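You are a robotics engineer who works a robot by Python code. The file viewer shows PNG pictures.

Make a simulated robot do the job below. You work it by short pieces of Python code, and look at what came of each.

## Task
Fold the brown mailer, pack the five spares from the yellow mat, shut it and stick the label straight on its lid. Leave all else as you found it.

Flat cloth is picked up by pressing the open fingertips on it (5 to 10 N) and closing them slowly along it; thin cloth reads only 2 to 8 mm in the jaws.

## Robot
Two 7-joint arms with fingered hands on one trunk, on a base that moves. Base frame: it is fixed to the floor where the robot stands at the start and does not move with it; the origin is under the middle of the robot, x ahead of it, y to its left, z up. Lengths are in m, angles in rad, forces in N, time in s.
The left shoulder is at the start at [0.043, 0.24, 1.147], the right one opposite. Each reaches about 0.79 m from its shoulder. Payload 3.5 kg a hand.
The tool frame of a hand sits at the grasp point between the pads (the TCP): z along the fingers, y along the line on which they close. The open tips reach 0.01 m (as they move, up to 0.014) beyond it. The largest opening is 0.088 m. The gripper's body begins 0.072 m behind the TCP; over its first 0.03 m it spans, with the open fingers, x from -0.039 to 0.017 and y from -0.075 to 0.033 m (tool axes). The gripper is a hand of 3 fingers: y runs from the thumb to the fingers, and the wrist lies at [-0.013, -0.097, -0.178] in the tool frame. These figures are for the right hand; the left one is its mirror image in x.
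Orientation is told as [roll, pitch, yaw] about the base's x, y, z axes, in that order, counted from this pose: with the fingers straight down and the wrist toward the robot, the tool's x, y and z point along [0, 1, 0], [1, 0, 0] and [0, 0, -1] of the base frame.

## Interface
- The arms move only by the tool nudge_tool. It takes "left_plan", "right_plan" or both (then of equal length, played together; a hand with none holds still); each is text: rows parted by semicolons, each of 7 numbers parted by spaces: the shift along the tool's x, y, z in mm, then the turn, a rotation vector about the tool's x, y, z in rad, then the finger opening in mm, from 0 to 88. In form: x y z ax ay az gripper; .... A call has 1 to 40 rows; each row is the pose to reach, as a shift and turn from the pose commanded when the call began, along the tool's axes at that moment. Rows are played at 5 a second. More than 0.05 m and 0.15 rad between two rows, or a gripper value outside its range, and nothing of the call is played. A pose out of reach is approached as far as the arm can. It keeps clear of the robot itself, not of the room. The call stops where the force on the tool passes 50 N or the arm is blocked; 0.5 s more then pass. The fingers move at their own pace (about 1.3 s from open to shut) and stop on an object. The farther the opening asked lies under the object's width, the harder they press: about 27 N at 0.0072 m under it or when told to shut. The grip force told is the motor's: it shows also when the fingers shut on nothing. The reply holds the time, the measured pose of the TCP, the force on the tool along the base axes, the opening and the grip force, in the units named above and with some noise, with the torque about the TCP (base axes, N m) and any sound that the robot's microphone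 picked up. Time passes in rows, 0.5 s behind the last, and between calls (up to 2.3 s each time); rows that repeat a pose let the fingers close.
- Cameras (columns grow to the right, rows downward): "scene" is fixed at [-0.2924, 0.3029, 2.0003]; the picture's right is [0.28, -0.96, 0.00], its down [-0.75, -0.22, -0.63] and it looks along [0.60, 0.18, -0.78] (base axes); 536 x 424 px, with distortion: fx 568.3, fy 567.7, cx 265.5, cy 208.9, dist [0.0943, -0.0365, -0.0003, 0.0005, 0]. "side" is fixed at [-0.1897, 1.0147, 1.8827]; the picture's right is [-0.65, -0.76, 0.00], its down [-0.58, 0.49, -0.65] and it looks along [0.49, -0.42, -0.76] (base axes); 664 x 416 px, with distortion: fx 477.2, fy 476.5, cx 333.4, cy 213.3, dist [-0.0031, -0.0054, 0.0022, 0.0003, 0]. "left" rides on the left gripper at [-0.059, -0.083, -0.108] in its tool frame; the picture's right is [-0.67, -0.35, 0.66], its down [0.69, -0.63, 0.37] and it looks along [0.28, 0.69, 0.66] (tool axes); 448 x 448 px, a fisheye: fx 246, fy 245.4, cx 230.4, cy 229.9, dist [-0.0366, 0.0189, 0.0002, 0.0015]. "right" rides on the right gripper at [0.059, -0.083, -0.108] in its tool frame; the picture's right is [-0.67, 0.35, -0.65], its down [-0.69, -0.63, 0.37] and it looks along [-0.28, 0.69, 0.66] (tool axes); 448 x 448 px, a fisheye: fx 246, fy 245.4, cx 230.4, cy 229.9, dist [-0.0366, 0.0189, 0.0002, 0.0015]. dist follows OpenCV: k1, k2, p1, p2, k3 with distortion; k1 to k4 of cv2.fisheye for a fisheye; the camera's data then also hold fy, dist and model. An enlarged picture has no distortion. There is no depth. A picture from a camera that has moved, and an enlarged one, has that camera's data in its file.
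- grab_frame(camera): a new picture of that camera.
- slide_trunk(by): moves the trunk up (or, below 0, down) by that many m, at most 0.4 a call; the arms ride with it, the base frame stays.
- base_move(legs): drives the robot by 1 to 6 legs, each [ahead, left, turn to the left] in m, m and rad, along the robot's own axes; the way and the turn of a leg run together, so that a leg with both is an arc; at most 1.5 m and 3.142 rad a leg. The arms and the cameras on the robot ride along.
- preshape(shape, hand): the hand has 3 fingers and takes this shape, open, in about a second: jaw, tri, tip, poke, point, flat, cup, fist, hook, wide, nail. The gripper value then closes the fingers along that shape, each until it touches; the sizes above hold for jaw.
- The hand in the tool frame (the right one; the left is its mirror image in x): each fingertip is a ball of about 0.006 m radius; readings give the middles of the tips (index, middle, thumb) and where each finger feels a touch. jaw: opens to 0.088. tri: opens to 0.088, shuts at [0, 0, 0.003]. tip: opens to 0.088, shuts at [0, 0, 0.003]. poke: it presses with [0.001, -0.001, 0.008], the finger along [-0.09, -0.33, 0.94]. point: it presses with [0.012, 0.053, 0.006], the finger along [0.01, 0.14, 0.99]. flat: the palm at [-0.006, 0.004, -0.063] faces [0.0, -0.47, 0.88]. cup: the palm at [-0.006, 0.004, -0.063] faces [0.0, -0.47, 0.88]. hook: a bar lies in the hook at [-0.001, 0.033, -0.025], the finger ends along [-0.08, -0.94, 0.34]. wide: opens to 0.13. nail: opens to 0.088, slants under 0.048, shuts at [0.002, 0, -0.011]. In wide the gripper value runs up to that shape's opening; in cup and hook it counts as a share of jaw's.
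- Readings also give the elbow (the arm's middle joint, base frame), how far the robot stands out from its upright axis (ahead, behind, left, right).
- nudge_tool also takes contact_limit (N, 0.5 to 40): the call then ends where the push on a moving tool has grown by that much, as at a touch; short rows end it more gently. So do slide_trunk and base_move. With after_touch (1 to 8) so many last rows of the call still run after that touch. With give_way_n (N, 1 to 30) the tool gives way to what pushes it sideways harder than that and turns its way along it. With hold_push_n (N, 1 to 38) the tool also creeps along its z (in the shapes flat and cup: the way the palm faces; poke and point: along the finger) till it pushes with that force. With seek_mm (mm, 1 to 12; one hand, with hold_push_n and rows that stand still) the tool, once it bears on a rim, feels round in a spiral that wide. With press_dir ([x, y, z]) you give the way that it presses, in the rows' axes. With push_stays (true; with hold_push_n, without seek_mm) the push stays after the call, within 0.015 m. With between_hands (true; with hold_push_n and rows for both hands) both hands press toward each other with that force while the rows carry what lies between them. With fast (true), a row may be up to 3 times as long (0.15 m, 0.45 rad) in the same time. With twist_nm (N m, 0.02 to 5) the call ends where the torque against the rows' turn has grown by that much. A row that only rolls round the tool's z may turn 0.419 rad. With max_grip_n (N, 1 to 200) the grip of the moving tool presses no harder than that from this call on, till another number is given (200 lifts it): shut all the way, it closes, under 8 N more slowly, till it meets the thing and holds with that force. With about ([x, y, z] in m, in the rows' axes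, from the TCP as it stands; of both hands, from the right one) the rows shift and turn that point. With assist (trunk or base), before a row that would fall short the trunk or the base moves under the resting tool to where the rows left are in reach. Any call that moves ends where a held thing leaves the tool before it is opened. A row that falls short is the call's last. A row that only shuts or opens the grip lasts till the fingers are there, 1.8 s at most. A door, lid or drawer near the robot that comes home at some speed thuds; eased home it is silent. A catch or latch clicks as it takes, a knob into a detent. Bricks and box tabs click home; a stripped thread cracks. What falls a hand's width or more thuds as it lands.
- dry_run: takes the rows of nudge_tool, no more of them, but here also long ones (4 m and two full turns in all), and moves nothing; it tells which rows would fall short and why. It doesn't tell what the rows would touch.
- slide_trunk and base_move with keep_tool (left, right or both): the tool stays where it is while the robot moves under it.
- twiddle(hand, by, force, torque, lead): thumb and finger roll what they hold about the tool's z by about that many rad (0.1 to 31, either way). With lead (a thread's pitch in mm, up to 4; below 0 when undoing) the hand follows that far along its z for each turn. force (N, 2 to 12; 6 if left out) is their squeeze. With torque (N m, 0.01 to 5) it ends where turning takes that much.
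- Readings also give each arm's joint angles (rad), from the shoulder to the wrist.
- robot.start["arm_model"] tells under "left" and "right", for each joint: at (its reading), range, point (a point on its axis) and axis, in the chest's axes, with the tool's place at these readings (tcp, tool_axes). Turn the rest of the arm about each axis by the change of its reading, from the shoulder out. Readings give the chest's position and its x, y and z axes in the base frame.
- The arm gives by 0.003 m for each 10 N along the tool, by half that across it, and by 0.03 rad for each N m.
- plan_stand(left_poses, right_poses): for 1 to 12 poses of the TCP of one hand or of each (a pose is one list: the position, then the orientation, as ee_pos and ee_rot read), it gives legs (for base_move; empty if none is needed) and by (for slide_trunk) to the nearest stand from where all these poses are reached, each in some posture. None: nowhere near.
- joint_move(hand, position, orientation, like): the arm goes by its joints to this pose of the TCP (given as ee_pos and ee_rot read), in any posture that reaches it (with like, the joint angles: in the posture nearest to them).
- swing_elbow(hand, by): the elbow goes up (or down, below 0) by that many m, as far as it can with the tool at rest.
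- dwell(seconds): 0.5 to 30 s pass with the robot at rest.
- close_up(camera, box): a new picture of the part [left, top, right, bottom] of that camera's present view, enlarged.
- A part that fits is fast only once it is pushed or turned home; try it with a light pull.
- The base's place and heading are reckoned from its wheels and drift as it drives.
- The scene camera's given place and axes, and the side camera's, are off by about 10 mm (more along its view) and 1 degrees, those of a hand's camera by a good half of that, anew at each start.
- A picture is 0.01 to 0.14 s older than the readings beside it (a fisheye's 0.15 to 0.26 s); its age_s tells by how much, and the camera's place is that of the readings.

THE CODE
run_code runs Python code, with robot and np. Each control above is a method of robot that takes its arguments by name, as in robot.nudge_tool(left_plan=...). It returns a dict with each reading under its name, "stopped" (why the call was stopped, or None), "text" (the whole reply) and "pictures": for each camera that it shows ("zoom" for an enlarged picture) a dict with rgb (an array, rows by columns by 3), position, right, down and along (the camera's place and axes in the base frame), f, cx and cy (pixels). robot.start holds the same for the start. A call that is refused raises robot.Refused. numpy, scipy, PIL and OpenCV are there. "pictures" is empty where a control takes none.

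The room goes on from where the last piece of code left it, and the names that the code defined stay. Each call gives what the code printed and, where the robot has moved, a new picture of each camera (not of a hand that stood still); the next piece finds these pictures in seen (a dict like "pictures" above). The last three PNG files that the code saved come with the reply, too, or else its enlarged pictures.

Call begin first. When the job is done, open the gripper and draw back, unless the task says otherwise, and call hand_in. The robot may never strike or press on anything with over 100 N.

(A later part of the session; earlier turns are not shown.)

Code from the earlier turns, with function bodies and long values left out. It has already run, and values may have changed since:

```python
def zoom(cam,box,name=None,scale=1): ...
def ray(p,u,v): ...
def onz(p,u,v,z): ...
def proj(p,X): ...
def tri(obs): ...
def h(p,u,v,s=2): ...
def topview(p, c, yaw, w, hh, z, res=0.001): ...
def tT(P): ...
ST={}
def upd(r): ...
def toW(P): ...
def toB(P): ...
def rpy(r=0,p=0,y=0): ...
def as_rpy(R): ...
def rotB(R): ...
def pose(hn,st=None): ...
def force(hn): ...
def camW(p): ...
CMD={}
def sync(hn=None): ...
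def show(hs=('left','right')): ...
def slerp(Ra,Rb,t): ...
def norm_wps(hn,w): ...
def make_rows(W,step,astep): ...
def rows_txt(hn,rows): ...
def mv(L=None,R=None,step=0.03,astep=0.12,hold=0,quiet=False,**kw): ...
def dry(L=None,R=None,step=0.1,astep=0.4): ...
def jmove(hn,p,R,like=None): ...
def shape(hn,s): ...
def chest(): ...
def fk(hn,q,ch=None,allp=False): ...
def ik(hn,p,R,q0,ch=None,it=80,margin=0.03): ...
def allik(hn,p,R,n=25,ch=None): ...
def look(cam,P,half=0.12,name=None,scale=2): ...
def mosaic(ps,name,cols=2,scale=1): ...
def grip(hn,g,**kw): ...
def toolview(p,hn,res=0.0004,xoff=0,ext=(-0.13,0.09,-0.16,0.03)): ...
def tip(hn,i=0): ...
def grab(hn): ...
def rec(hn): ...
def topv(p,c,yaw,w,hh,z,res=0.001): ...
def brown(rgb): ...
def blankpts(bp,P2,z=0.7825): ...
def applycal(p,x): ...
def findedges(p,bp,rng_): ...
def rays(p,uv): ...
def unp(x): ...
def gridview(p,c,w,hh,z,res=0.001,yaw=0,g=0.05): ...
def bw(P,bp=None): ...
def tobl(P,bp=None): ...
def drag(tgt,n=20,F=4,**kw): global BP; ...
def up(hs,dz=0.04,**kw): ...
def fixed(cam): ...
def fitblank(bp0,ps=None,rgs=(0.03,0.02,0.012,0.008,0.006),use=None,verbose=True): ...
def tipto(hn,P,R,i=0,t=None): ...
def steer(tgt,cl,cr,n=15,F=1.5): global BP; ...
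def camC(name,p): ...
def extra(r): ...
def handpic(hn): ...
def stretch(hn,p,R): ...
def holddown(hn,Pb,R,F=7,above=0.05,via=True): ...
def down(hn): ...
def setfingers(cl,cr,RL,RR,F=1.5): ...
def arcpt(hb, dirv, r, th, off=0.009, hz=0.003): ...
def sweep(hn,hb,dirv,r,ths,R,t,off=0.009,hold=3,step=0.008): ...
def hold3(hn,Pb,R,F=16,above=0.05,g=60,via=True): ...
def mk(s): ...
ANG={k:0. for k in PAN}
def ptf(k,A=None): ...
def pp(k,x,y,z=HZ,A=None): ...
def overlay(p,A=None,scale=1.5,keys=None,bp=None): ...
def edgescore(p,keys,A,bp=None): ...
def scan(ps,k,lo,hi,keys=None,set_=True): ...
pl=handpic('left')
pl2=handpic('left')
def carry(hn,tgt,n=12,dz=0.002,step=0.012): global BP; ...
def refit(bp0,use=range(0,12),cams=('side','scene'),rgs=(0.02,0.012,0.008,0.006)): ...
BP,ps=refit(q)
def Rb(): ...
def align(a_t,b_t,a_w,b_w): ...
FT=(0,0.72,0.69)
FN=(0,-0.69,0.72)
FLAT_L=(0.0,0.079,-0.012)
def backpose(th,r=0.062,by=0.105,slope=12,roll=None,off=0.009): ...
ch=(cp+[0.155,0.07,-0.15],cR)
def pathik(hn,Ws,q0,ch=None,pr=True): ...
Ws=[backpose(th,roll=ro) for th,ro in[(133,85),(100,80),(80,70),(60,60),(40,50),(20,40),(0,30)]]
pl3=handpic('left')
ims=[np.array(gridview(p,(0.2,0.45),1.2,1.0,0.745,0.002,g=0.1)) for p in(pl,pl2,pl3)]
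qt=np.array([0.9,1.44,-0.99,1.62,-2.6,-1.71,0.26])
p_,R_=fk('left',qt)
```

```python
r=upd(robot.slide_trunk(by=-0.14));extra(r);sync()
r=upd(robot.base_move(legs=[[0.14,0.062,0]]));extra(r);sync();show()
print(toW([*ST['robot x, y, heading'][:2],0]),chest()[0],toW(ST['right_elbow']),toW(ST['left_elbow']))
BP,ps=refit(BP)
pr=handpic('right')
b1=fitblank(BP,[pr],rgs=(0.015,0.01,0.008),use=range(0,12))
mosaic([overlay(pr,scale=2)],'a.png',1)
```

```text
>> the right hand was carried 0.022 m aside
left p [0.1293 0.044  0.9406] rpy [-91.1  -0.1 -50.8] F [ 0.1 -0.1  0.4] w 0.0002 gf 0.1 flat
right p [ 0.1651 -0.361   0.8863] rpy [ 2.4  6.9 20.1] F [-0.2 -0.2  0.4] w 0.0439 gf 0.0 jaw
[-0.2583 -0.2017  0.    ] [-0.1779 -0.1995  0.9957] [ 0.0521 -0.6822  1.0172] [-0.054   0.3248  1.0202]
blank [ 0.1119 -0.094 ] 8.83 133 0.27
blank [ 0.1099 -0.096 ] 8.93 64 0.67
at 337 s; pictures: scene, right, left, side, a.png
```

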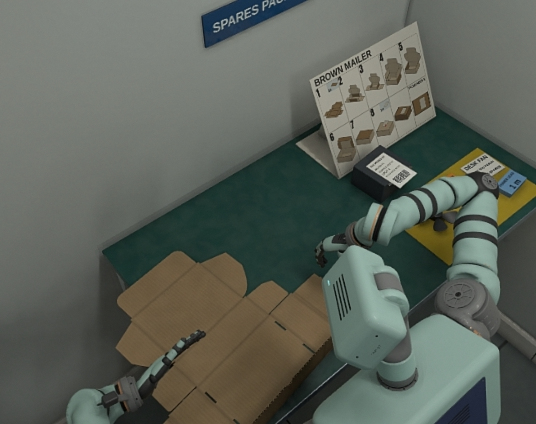

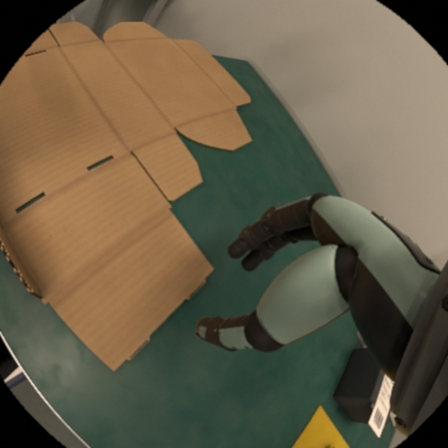

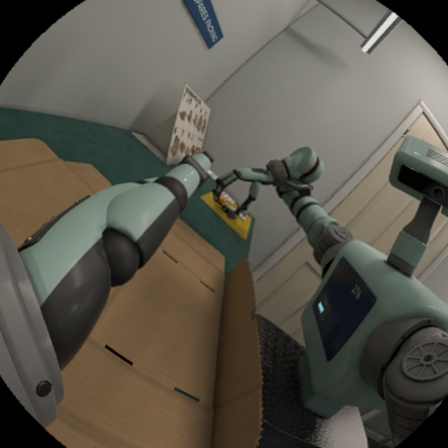

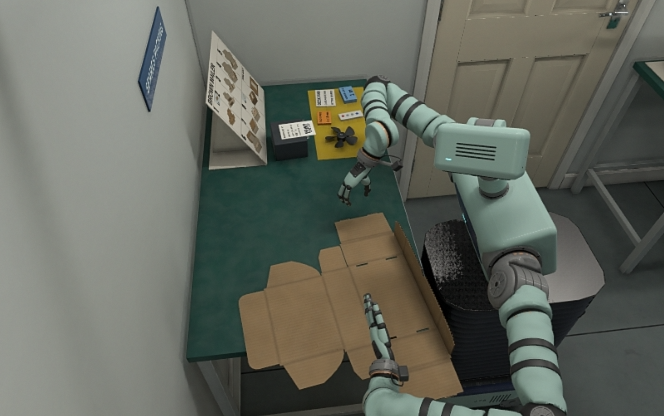

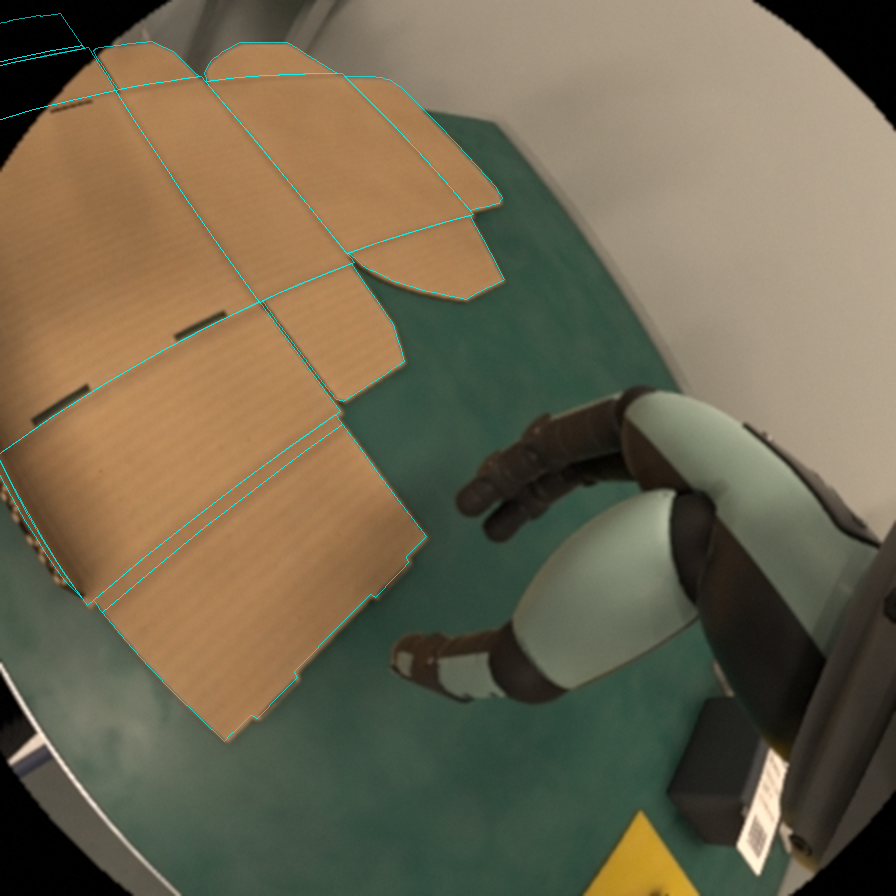

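```python
mv(R=([0.17,-0.3,0.92],rpy(0,0,45)),quiet=True)
r=upd(robot.base_move(legs=[[-0.04,0,0]]));extra(r);sync()
yb=np.degrees(BP[2])
mv(R=(bw((0.025,0.02,0.13)),rpy(0,0,yb+65)),quiet=True)
hold3('right',(0.025,0.02),rpy(0,0,yb+65),20,0.06)
print(ST['right_joint angles'])
def offs(w,d): return (w[0]+Rb()@np.array(d),w[1])
w0=backpose(0,roll=30)
A1=offs(backpose(80,roll=70),(0.04,0.11,0.06));A2=offs(w0,(0.02,0.11,-0.02));A3=offs(w0,(0,0.0,-0.012))
for w in(A1,A2,A3): print(w[0],w[0]+w[1]@[0.013,-0.097,-0.178],stretch('left',*w))
dry(L=[A1,A2,A3]+[backpose(th,roll=30+th/2) for th in(0,30,60,90)])
```

```text
>> right_touch: [-, [-0.0072, 0.0374, 0.0093], [0.0036, -0.0425, 0.0091]]
right p [ 0.1353 -0.0674  0.7929] rpy [-0.3 -0.5 73.6] F [ 3.4 -0.7 20.7] w 0.0608 gf 0.0 jaw
[1.468, 0.361, -0.958, 1.902, 1.456, -1.593, 0.84]
[0.162  0.1927 0.9224] [0.2252 0.3815 0.8822] 0.5388641251231502
[0.2001 0.1969 0.7972] [0.1927 0.3745 0.6989] 0.5797386427401866
[0.1972 0.0852 0.8052] [0.1899 0.2628 0.7069] 0.5154793985328807
every row is in reach
left fingertips at the last pose, as now bent (base frame): [[0.154, 0.61, 0.852], [0.16, 0.602, 0.833], [0.123, 0.63, 0.878]]
at 347 s; pictures: scene, right, left, side
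```

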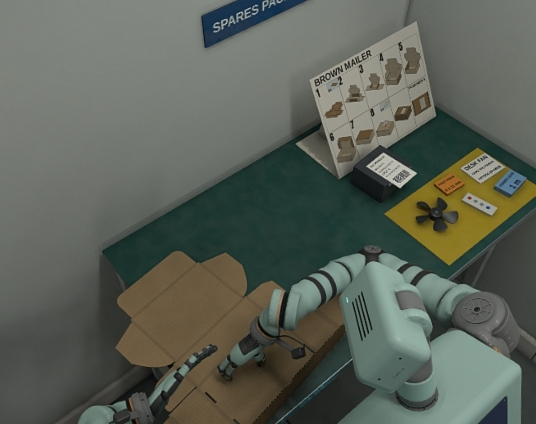

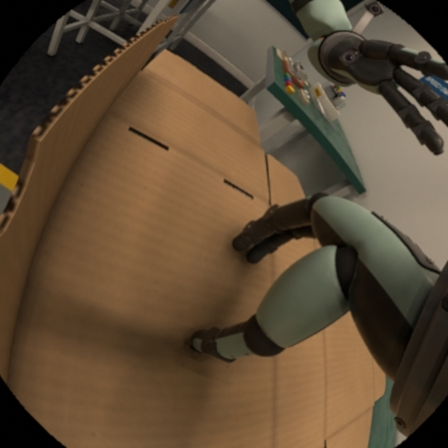

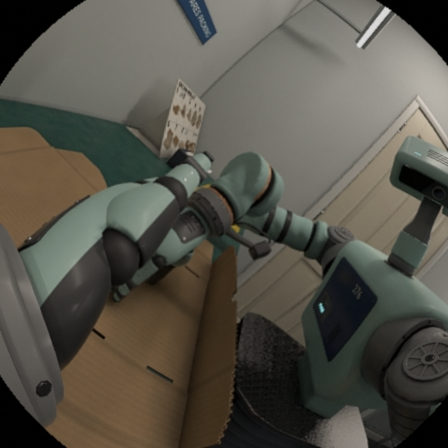

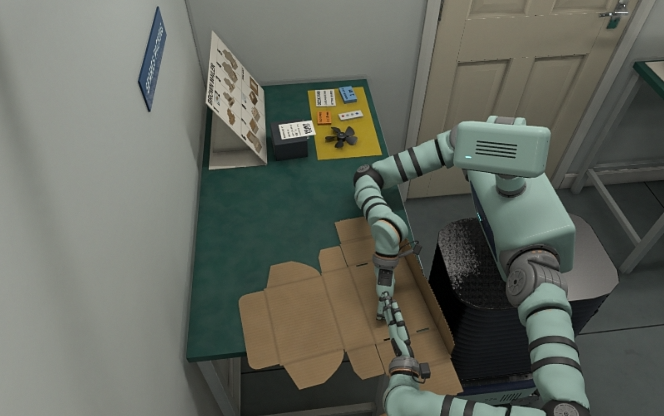

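```python
def flatpose(P,yaw=0,slope=0,roll=0):
    s=np.radians(slope);y=np.radians(yaw);f=np.array([np.sin(y)*np.cos(s),-np.cos(y)*np.cos(s),np.sin(s)]);tr=np.radians(roll)
    return tipto('left',bw(P),Rb()@align(FT,FN,f,[-np.sin(tr),0,np.cos(tr)]),t=FLAT_L)
A1=flatpose((0.16,0.215,0.10),10,-10,50);A2=flatpose((0.16,0.212,-0.04),12,-5,15);A25=flatpose((0.15,0.16,-0.035),6,6,10)
A3=offs(backpose(0,roll=10),(0,0,-0.014))
for w in(A1,A2,A25,A3): print(w[0],w[0]+w[1]@[0.013,-0.097,-0.178],stretch('left',*w))
dry(L=[A1,A2,A25,A3]+[backpose(th,roll=min(85,th+10)) for th in(0,30,60,90)])
mv(L=[A1],step=0.025,quiet=True);mv(L=[A2],step=0.02)
print(ST['left_joint angles'],toW(ST['left_elbow']))
```

```text
[0.1771 0.166  0.9277] [0.1504 0.3668 0.9132] 0.46978422557802946
[0.207  0.1746 0.8052] [0.1395 0.3607 0.7596] 0.5085723391976463
[0.2109 0.1374 0.8019] [0.1613 0.3163 0.7194] 0.5159358043610566
[0.2177 0.09   0.8108] [0.1888 0.2635 0.7093] 0.5137000742762019
every row is in reach
left fingertips at the last pose, as now bent (base frame): [[0.153, 0.609, 0.854], [0.161, 0.603, 0.835], [0.12, 0.625, 0.879]]
  >> right_touch: [-, [-0.0071, 0.0357, 0.0087], [0.0028, -0.0412, 0.0088]]
left p [0.2071 0.1742 0.8055] rpy [-158.    46.8  -54.1] F [-0.2 -0.2  0.3] w 0.0002 gf 0.0 flat
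[0.627, 1.489, -0.927, 1.33, -2.321, -1.658, 1.101] [-0.0847  0.3255  0.9371]
at 351 s; pictures: scene, left, side
```

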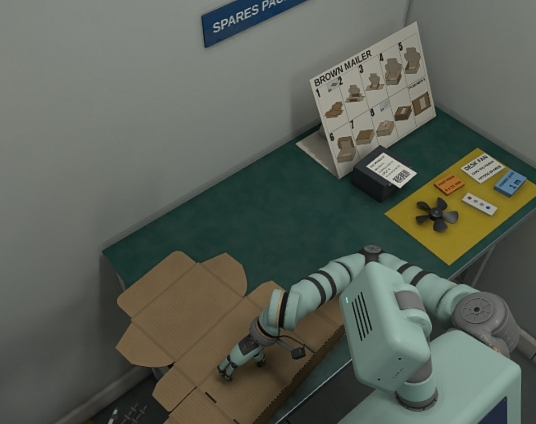

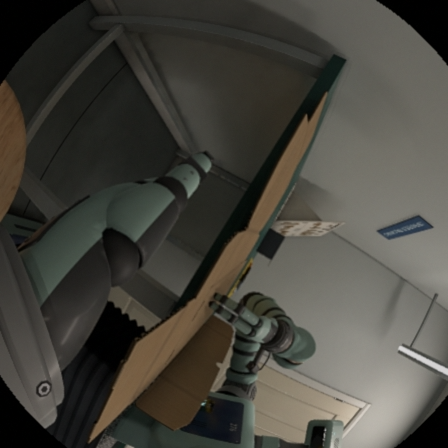

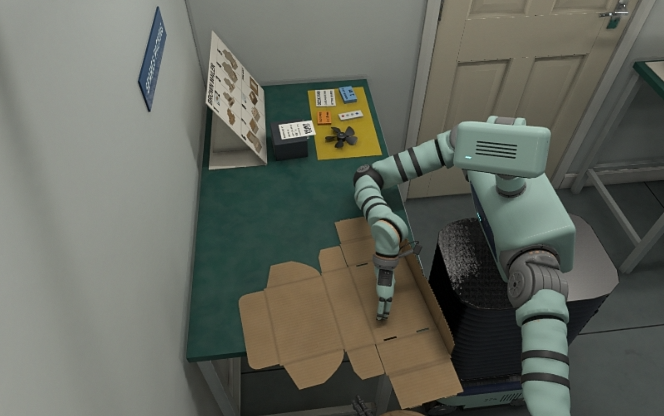

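```python
mv(L=[A25,A3],step=0.012,hold=1)
def bsweep(ths,**kw):
    for th in ths:
        k=dict(kw);k.setdefault('roll',min(85,th+10))
        rr=mv(L=backpose(th,**k),step=0.008,astep=0.08,hold=2,quiet=True);print(th,force('left').round(1),rr.get('left_touch'),force('right').round(1))
bsweep([0,10,20,32,45])
ANG['back']=45
a=look('side',bw((0.12,0,0.06)),0.25);b=look('scene',bw((0.12,0,0.06)),0.25)
mosaic([overlay(a),overlay(b)],'a.png',2)
```

```text
>> right_touch: [-, [-0.0072, 0.0359, 0.0084], [0.0016, -0.0416, 0.0089]]
left p [0.2162 0.0901 0.8109] rpy [-168.1   31.1  -72.9] F [-0.4  0.1 -0.2] w 0.0002 gf 0.2 flat
0 [-0.1  0.9 -0.2] None [ 3.3  0.1 19.1]
10 [-0.3 -1.2 -2.3] [None, None, [-0.0402, 0.0502, -0.0334]] [ 2.4  0.3 18.9]
20 [ 0.8 -0.4 -0.7] [[-0.0101, 0.08, -0.02], None, None] [ 2.5 -0.4 19.6]
32 [ 1.9 -2.1 -4.5] [[-0.0106, 0.0787, -0.0181], None, None] [ 2.6  0.6 18.9]
45 [ 3.1 -0.7 -3.3] [[-0.0112, 0.0788, -0.0163], None, None] [ 1.9  0.4 20.1]
at 361 s; pictures: scene, left, side, a.png
```

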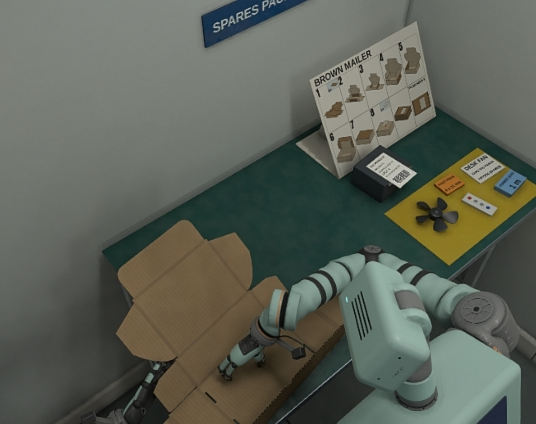

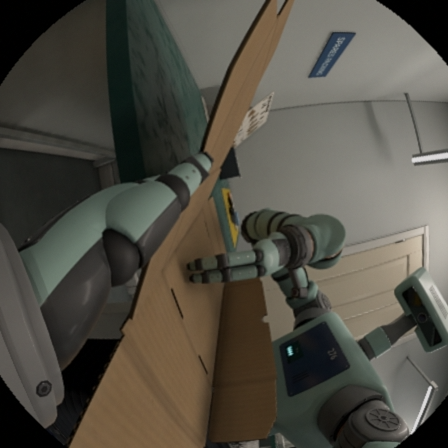

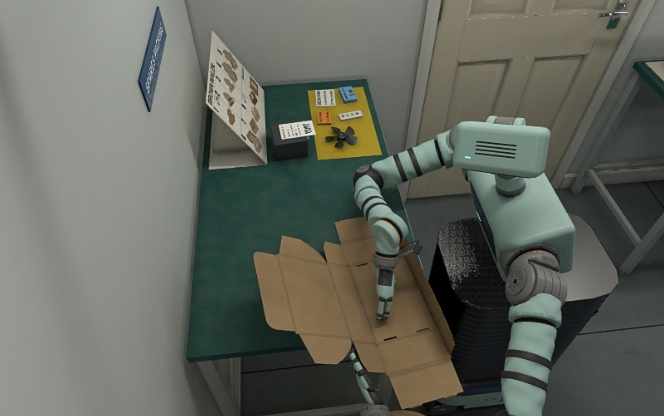

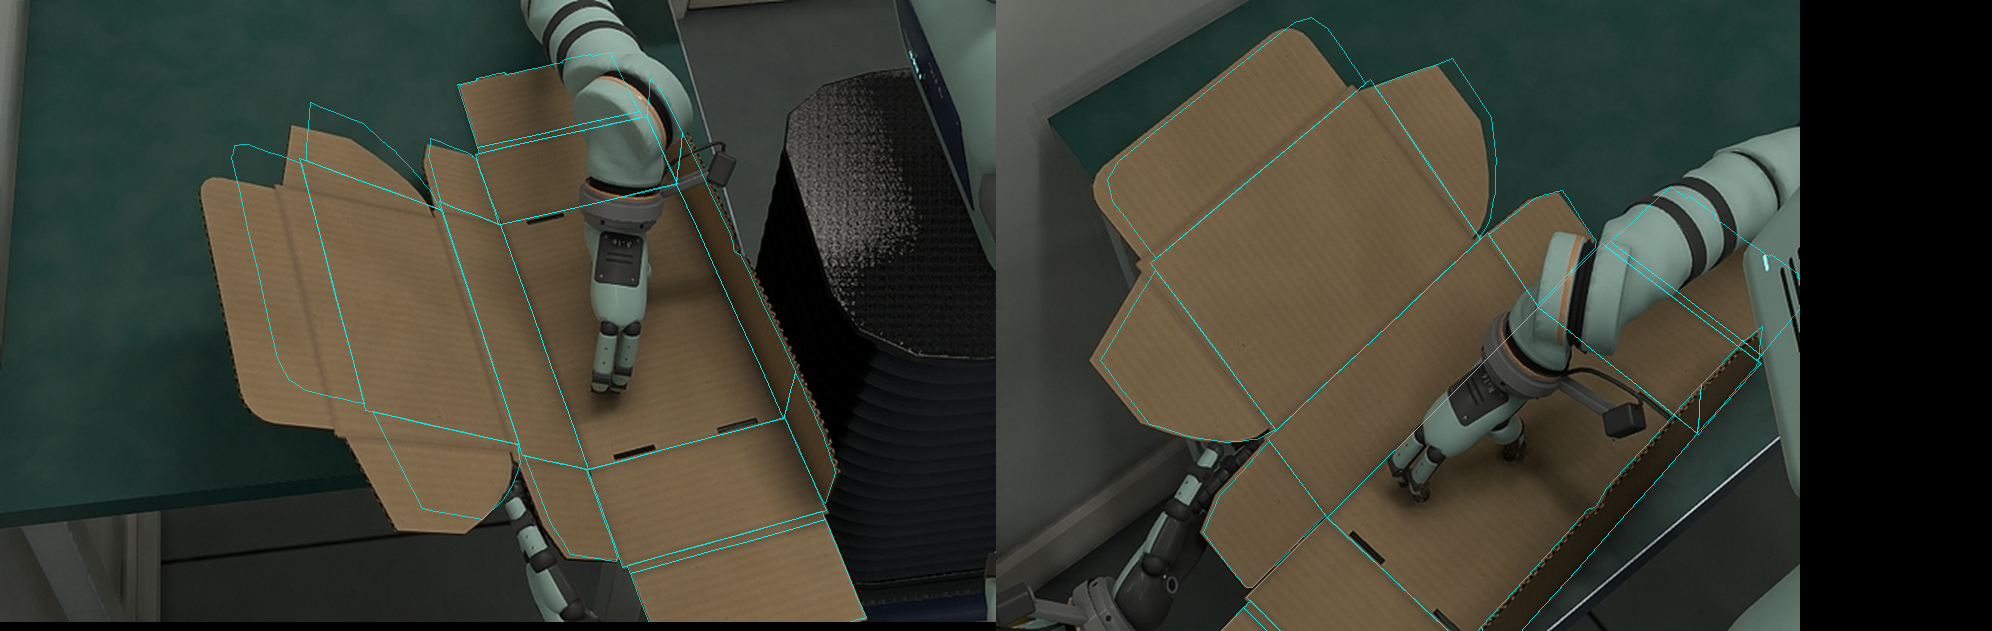

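```python
bsweep([55,65],by=0.095,slope=14)
bsweep([75,85,95,103],by=0.085,slope=16)
ANG['back']=100
a=look('side',bw((0.08,0,0.1)),0.27);oa=overlay(a)
bsweep([90,75,62,52],by=0.085,slope=16)
a=look('side',bw((0.08,0,0.1)),0.27);b=look('scene',bw((0.08,0,0.1)),0.27)
scan([a,b],'back',50,85,['back','earBL','earBR']);scan([a,b],'lid',-12,8,['lid','wingL','wingR','tuck'])
mosaic([oa,overlay(a)],'a.png',2)
```

```text
55 [ 2.4  3.1 -3.5] [[-0.0112, 0.0797, -0.0182], None, [-0.0316, 0.0506, -0.044]] [ 2.6 -0.4 18.4]
65 [ 3.   3.4 -3.5] [[-0.0112, 0.0788, -0.0185], None, [-0.0319, 0.0504, -0.0444]] [ 1.  -0.1 18.4]
75 [ 2.8  4.5 -2.1] [[-0.0109, 0.079, -0.0178], None, [-0.0304, 0.0464, -0.0462]] [ 1.1 -1.4 18.5]
85 [ 3.8  4.1 -1.7] [[-0.0104, 0.0799, -0.019], None, [-0.0312, 0.0485, -0.0452]] [ 1.5 -0.7 20.4]
95 [ 4.6  2.8 -1. ] [[-0.0104, 0.0806, -0.0198], [0.0096, 0.0878, -0.0132], [-0.0325, 0.05, -0.0423]] [-0.1 -1.4 20.1]
103 [ 4.5  4.4 -0.3] [[-0.0116, 0.0802, -0.0193], [0.0082, 0.088, -0.0145], [-0.0327, 0.0515, -0.0416]] [-0.4 -1.6 19.4]
90 [ 3.6  0.9 -0.3] [[-0.0091, 0.0776, -0.0165], [0.0094, 0.0848, -0.0113], [-0.0328, 0.0513, -0.043]] [-0.  -1.2 19.2]
75 [ 3.2 -0.3  0.6] [[-0.01, 0.0775, -0.0143], None, [-0.0314, 0.0509, -0.0431]] [ 1.2 -0.4 19. ]
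62 [ 1.4 -0.3  0.7] [[-0.0111, 0.0787, -0.017], None, [-0.0301, 0.0505, -0.0436]] [ 0.4 -1.  18.3]
52 [1.7 2.2 0. ] [[-0.0104, 0.0787, -0.0162], None, [-0.0297, 0.0524, -0.0435]] [ 0.7 -1.7 19.4]
back best 50.0 per picture [80. 50.]
lid best -12.0 per picture [-12. -12.]
at 375 s; pictures: scene, right, left, side, a.png
```

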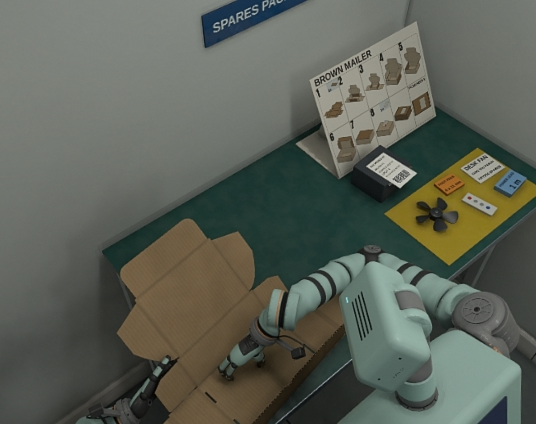

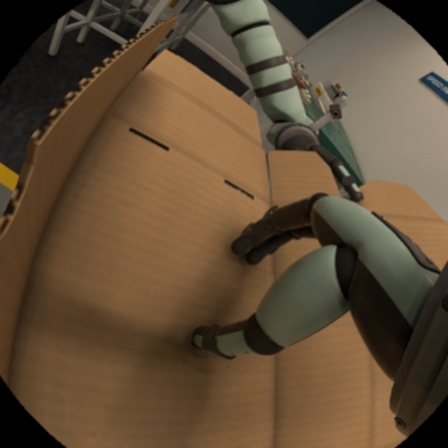

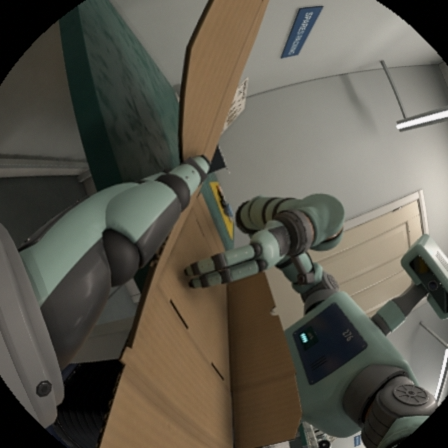

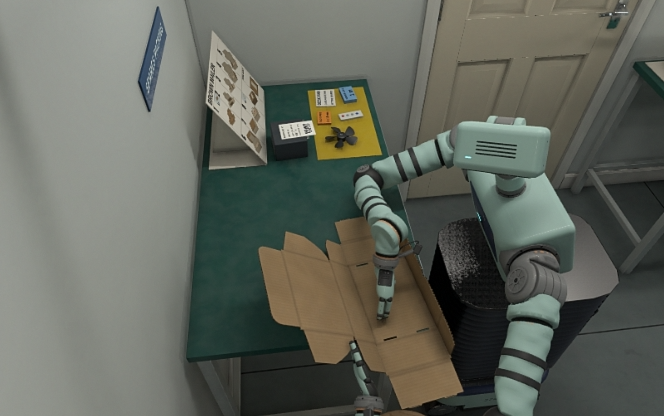

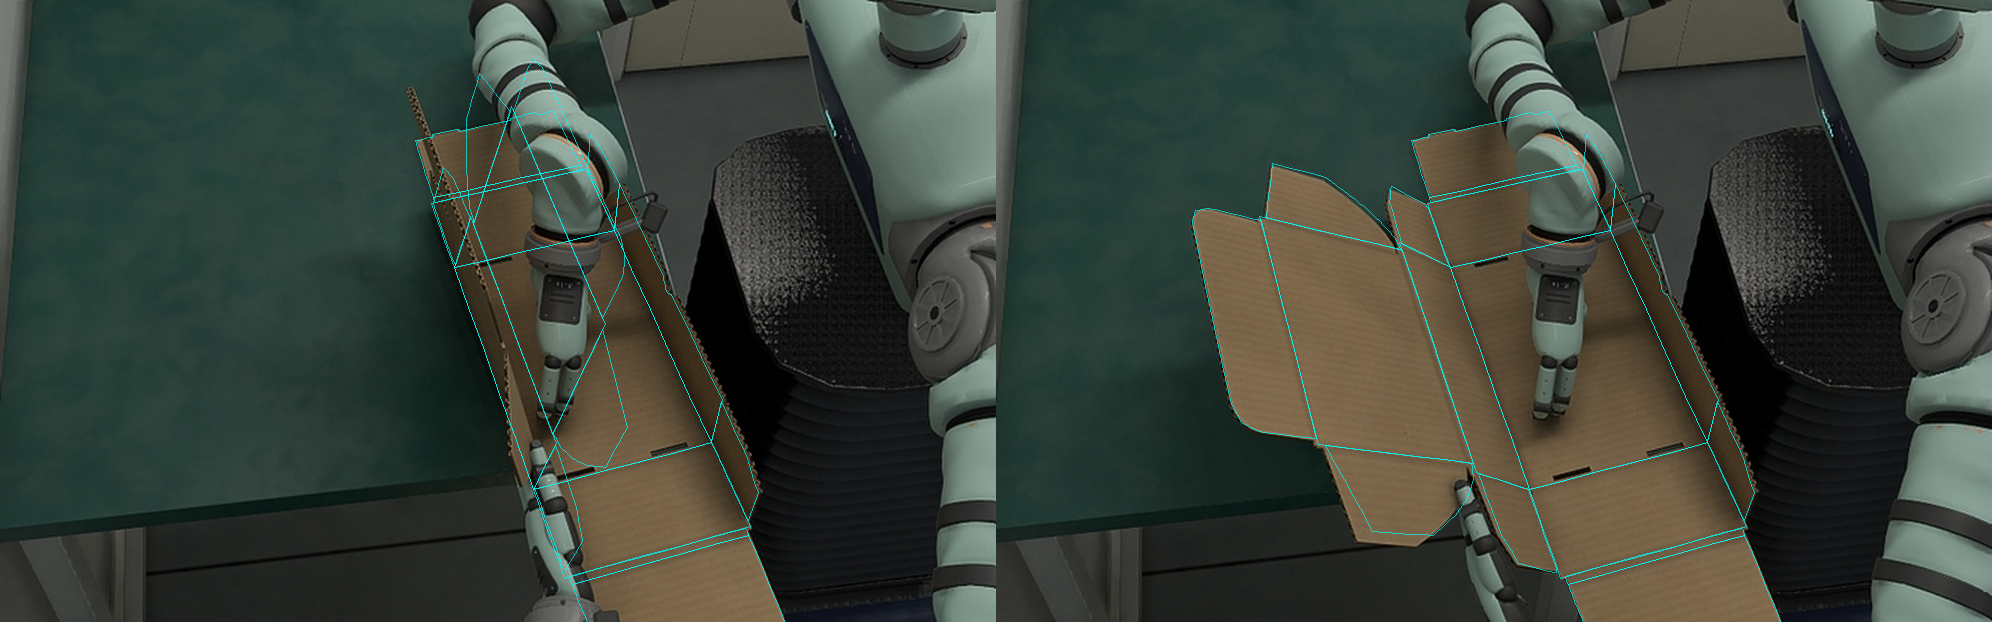

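```python
mv(L=offs(CMD['left'],(0.0,0.06,0.0)),step=0.008,hold=1)
mv(L=offs(CMD['left'],(0.012,0.01,-0.012)),step=0.008,hold=1)
a=look('side',bw((0.08,0,0.1)),0.27);b=look('scene',bw((0.08,0,0.1)),0.27)
def scan2(ps,k1,r1,k2,r2,keys,st=2):
    best=[]
    for a1 in np.arange(r1[0],r1[1]+.1,st):
        for a2 in np.arange(r2[0],r2[1]+.1,st):
            A=dict(ANG);A[k1]=a1;A[k2]=a2;best.append((sum(edgescore(p,keys,A) for p in ps),a1,a2))
    best.sort(reverse=True);print(k1,k2,[(int(s),float(x),float(y)) for s,x,y in best[:3]]);ANG[k1]=float(best[0][1]);ANG[k2]=float(best[0][2])
scan2([a,b],'back',(46,80),'lid',(-16,4),['back','earBL','earBR','lid','wingR','tuck'])
mosaic([overlay(a),overlay(b)],'a.png',2)
```

```text
>> right_touch: [[0.0078, 0.0364, 0.0092], [-0.0072, 0.0354, 0.0093], [0.003, -0.0389, 0.0098]]
left p [0.1614 0.1263 0.845 ] rpy [-115.9   10.2  -54.8] F [ 0.5 -0.2  0.1] w 0.0002 gf 0.1 flat
  >> right_touch: [[0.0078, 0.0359, 0.0087], [-0.0064, 0.0354, 0.009], [0.0026, -0.0389, 0.0089]]
left p [0.1709 0.1376 0.8333] rpy [-116.1   10.7  -54.8] F [-0.4 -0.3  0.4] w 0.0002 gf 0.0 flat
back lid [(25062, 48.0, -2.0), (25053, 50.0, -4.0), (22859, 52.0, -8.0)]
at 378 s; pictures: scene, left, side, a.png
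```

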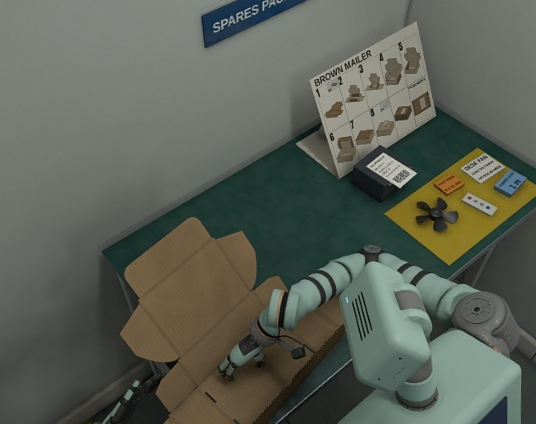

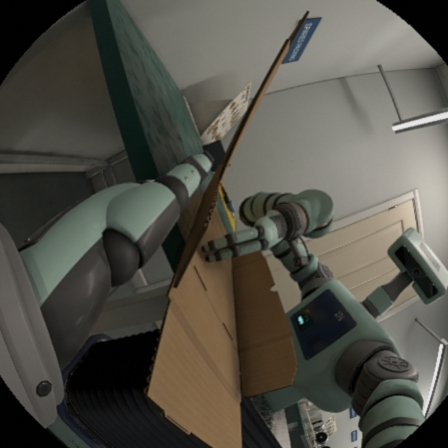

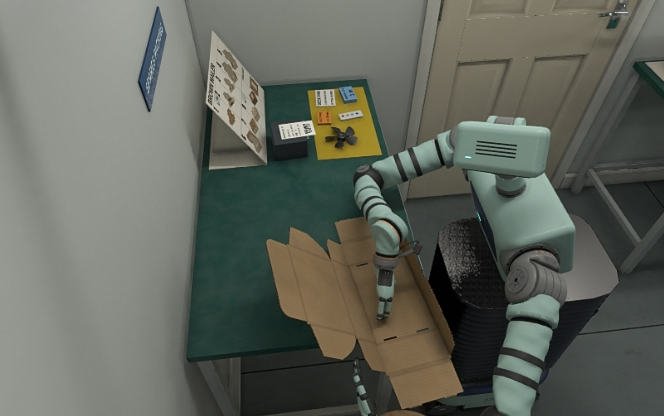

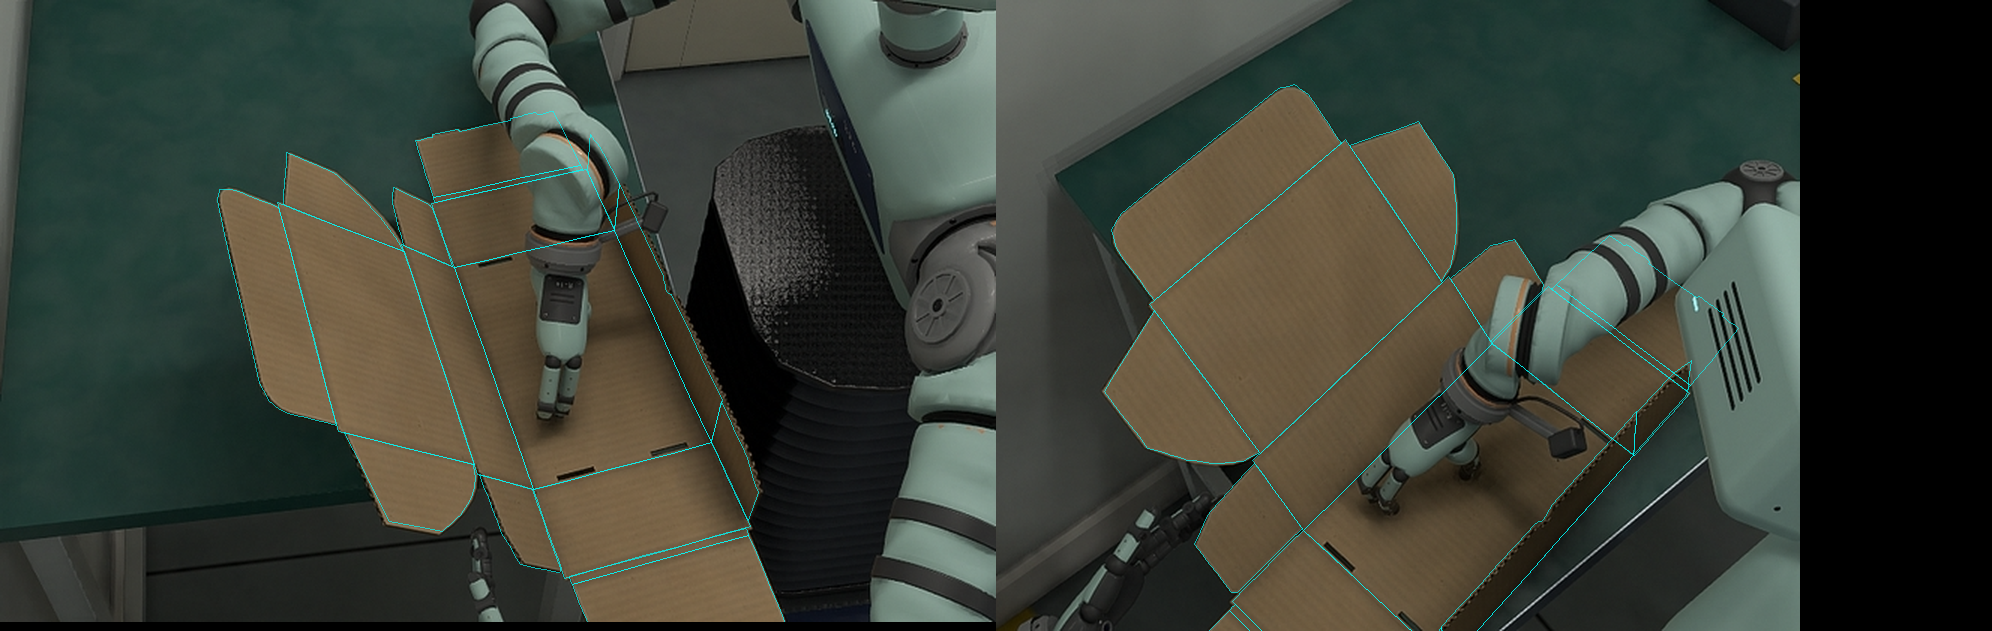

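```python
up(['right'],0.02)
grip('right',52)
mv(R=(bw((-0.015,-0.175,0.035)),rpy(0,0,yb+75)),quiet=True)
hold3('right',(-0.015,-0.175),rpy(0,0,yb+75),28,g=52,via=False)
print(ST['right_joint angles'],toW(ST['right_elbow']))
kw=dict(r=0.068,by=0.05,slope=20)
B0=backpose(38,roll=22,**kw)
dry(L=[offs(B0,(0.0,0.09,0)),B0]+[backpose(th,roll=min(88,th-18),**kw) for th in(60,90,120,138)])
mv(L=[offs(backpose(36,roll=22,r=0.068,by=0.05,slope=12),(0.0,0.09,0)),B0],step=0.012,astep=0.08)
```

```text
>> right_touch: [[0.0093, 0.0344, 0.009], [-0.0065, 0.0307, 0.009], [-0.001, -0.0364, 0.0085]]
right p [ 0.1261 -0.2678  0.7915] rpy [-0.6 -0.5 83.6] F [ 0.6 -1.9 28. ] w 0.0514 gf 0.0 jaw
[1.124, 0.948, -0.651, 2.278, 1.84, -1.522, 0.356] [ 0.0402 -0.6253  0.873 ]
every row is in reach
left fingertips at the last pose, as now bent (base frame): [[0.18, 0.531, 0.845], [0.186, 0.533, 0.824], [0.155, 0.548, 0.878]]
  >> right_touch: [[0.0074, 0.0351, 0.0089], [-0.0068, 0.0288, 0.0087], [-0.0016, -0.0367, 0.0095]]
left p [0.2217 0.0418 0.8603] rpy [-155.8   24.6  -76.7] F [ 0.2 -1.1  0. ] w 0.0002 gf 0.1 flat
at 388 s; pictures: scene, right, left, side
```

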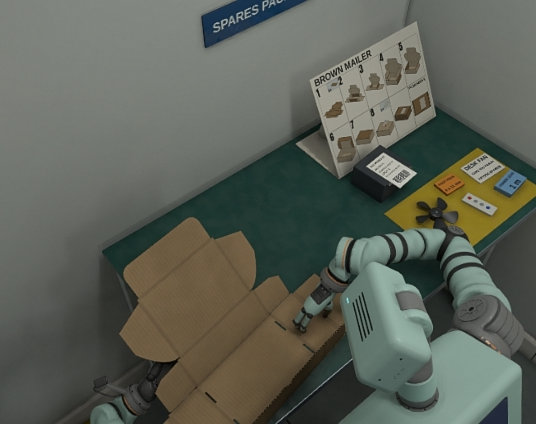

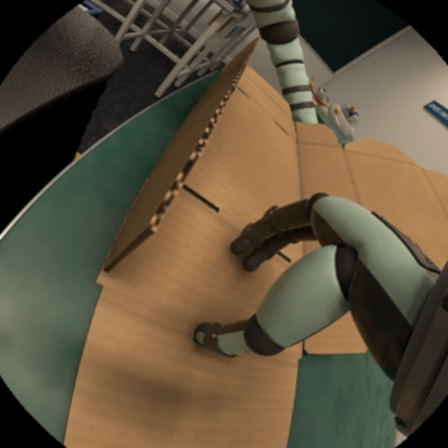

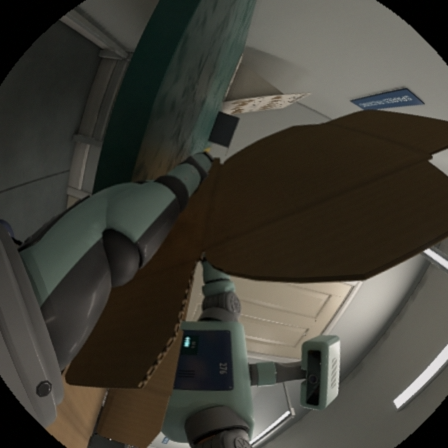

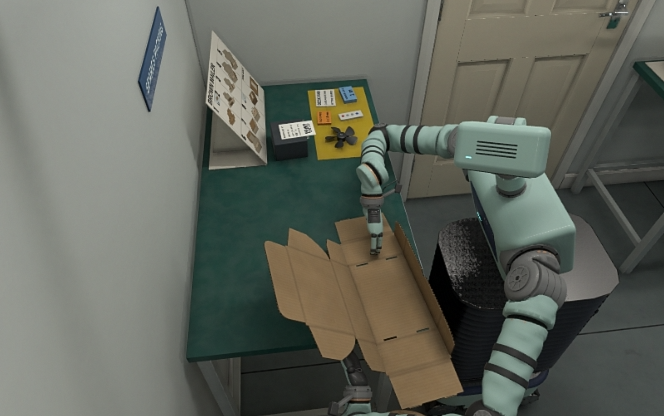

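```python
for th in(50,62,75,88,100,110,120): bsweep([th],roll=min(88,th-18),**kw)
a=look('side',bw((0.03,0,0.1)),0.27);b=look('scene',bw((0.03,0,0.1)),0.27)
scan2([a,b],'back',(100,124),'lid',(-8,8),['back','earBL','earBR','lid','wingR','wingL','tuck'])
mosaic([overlay(a),overlay(b)],'a.png',2)
```

```text
50 [-0.5 -0.3 -1.6] None [-1.2 -0.9 27.2]
62 [ 0.5 -0.2  0. ] [None, [0.0106, 0.0865, -0.0122], None] [-0.6 -1.  27.5]
75 [ 1.6 -1.  -0.2] [None, [0.0098, 0.0873, -0.0116], None] [-1.2 -0.5 27.6]
88 [ 2.9  0.6 -0.7] [None, [0.0099, 0.0882, -0.013], None] [-1.3 -1.1 28.2]
100 [ 3.2 -1.1 -0.1] [None, [0.009, 0.0876, -0.0122], None] [-2.1 -0.3 28. ]
110 [1.8 0.7 0.1] [None, [0.0098, 0.0873, -0.0118], None] [-1.1 -0.4 28. ]
120 [ 3.  -1.2  1.5] [None, [0.0106, 0.0872, -0.0145], None] [-1.6 -1.1 27.6]
back lid [(24293, 112.0, 0.0), (23937, 110.0, 2.0), (22987, 116.0, -6.0)]
at 399 s; pictures: scene, left, side, a.png
```

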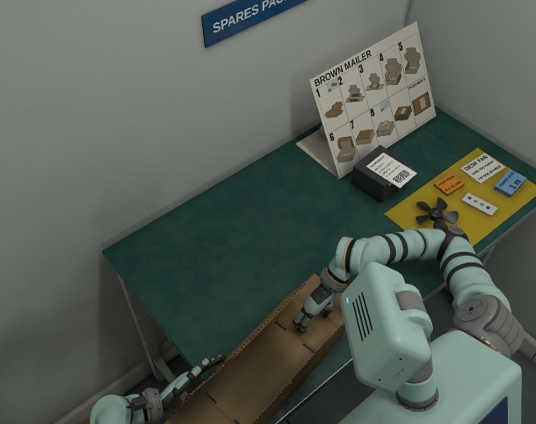

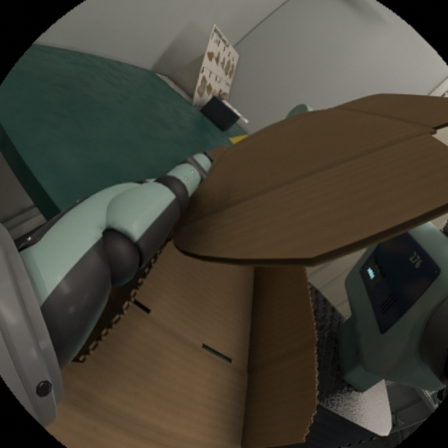

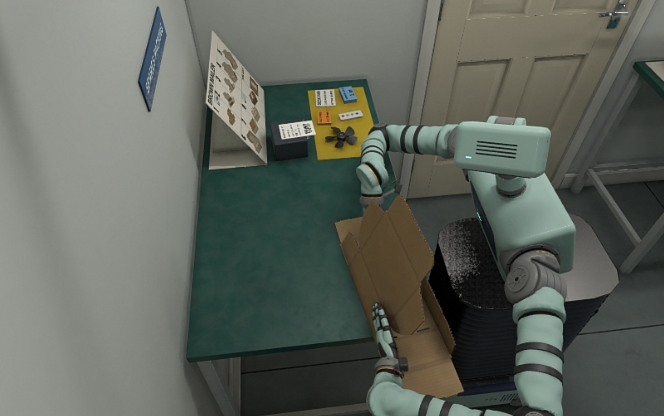

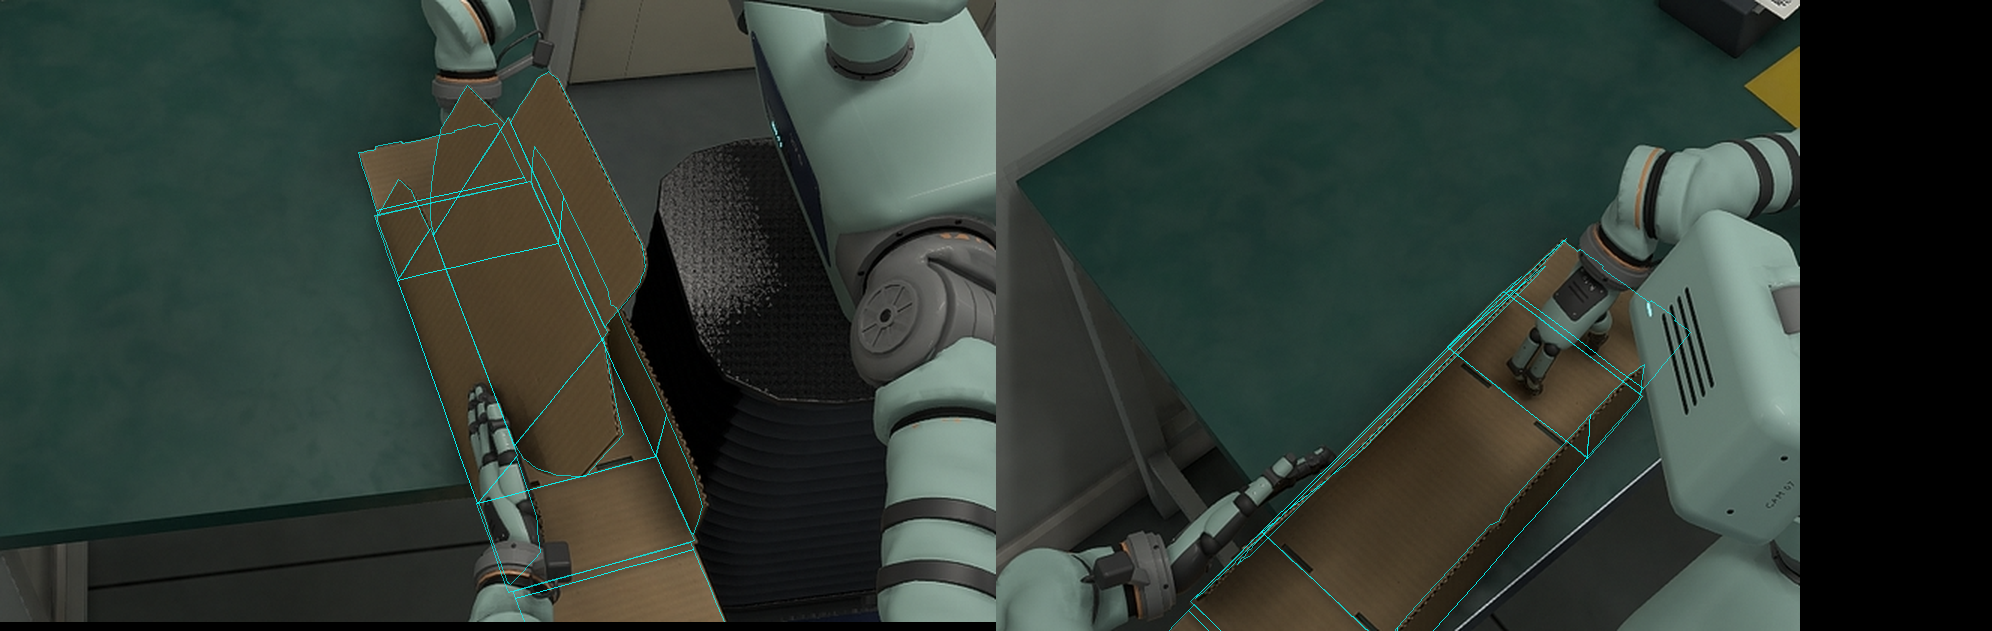

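```python
for th in(129,136): bsweep([th],roll=88,**kw)
a=look('side',bw((0.03,0,0.1)),0.27);b=look('scene',bw((0.03,0,0.1)),0.27)
scan2([a,b],'back',(118,138),'lid',(-6,8),['back','earBL','earBR','lid','wingR','wingL','tuck'])
oa=overlay(a)
for th in(118,102,90,76): bsweep([th],roll=min(88,th-18),**kw)
a=look('side',bw((0.06,0,0.1)),0.27);b=look('scene',bw((0.06,0,0.1)),0.27)
scan2([a,b],'back',(74,100),'lid',(-6,6),['back','earBL','earBR','lid','wingR','wingL','tuck'],st=1.5)
mosaic([oa,overlay(b)],'a.png',2)
```

```text
129 [ 2.6 -0.9  2.2] [None, [0.0102, 0.0882, -0.0135], None] [-0.9 -0.3 30. ]
136 [ 2.5 -0.1  2.8] [None, [0.0112, 0.0885, -0.0151], None] [-1.5 -1.2 27.4]
back lid [(22235, 130.0, -2.0), (22036, 126.0, 4.0), (21113, 128.0, 0.0)]
118 [1.1 0.5 1.4] [None, [0.0115, 0.0867, -0.0126], None] [-1.5 -0.4 27.5]
102 [1.1 0.7 0.5] [None, [0.0097, 0.0873, -0.0121], None] [-1.3 -0.6 27. ]
90 [-0.6 -0.  -0.2] None [-1.4  0.4 26.9]
76 [-0.2  0.8  0.4] None [-1.4 -2.  27.1]
back lid [(19342, 89.0, 1.5), (18400, 92.0, -3.0), (18113, 90.5, -1.5)]
at 407 s; pictures: scene, left, side, a.png
```

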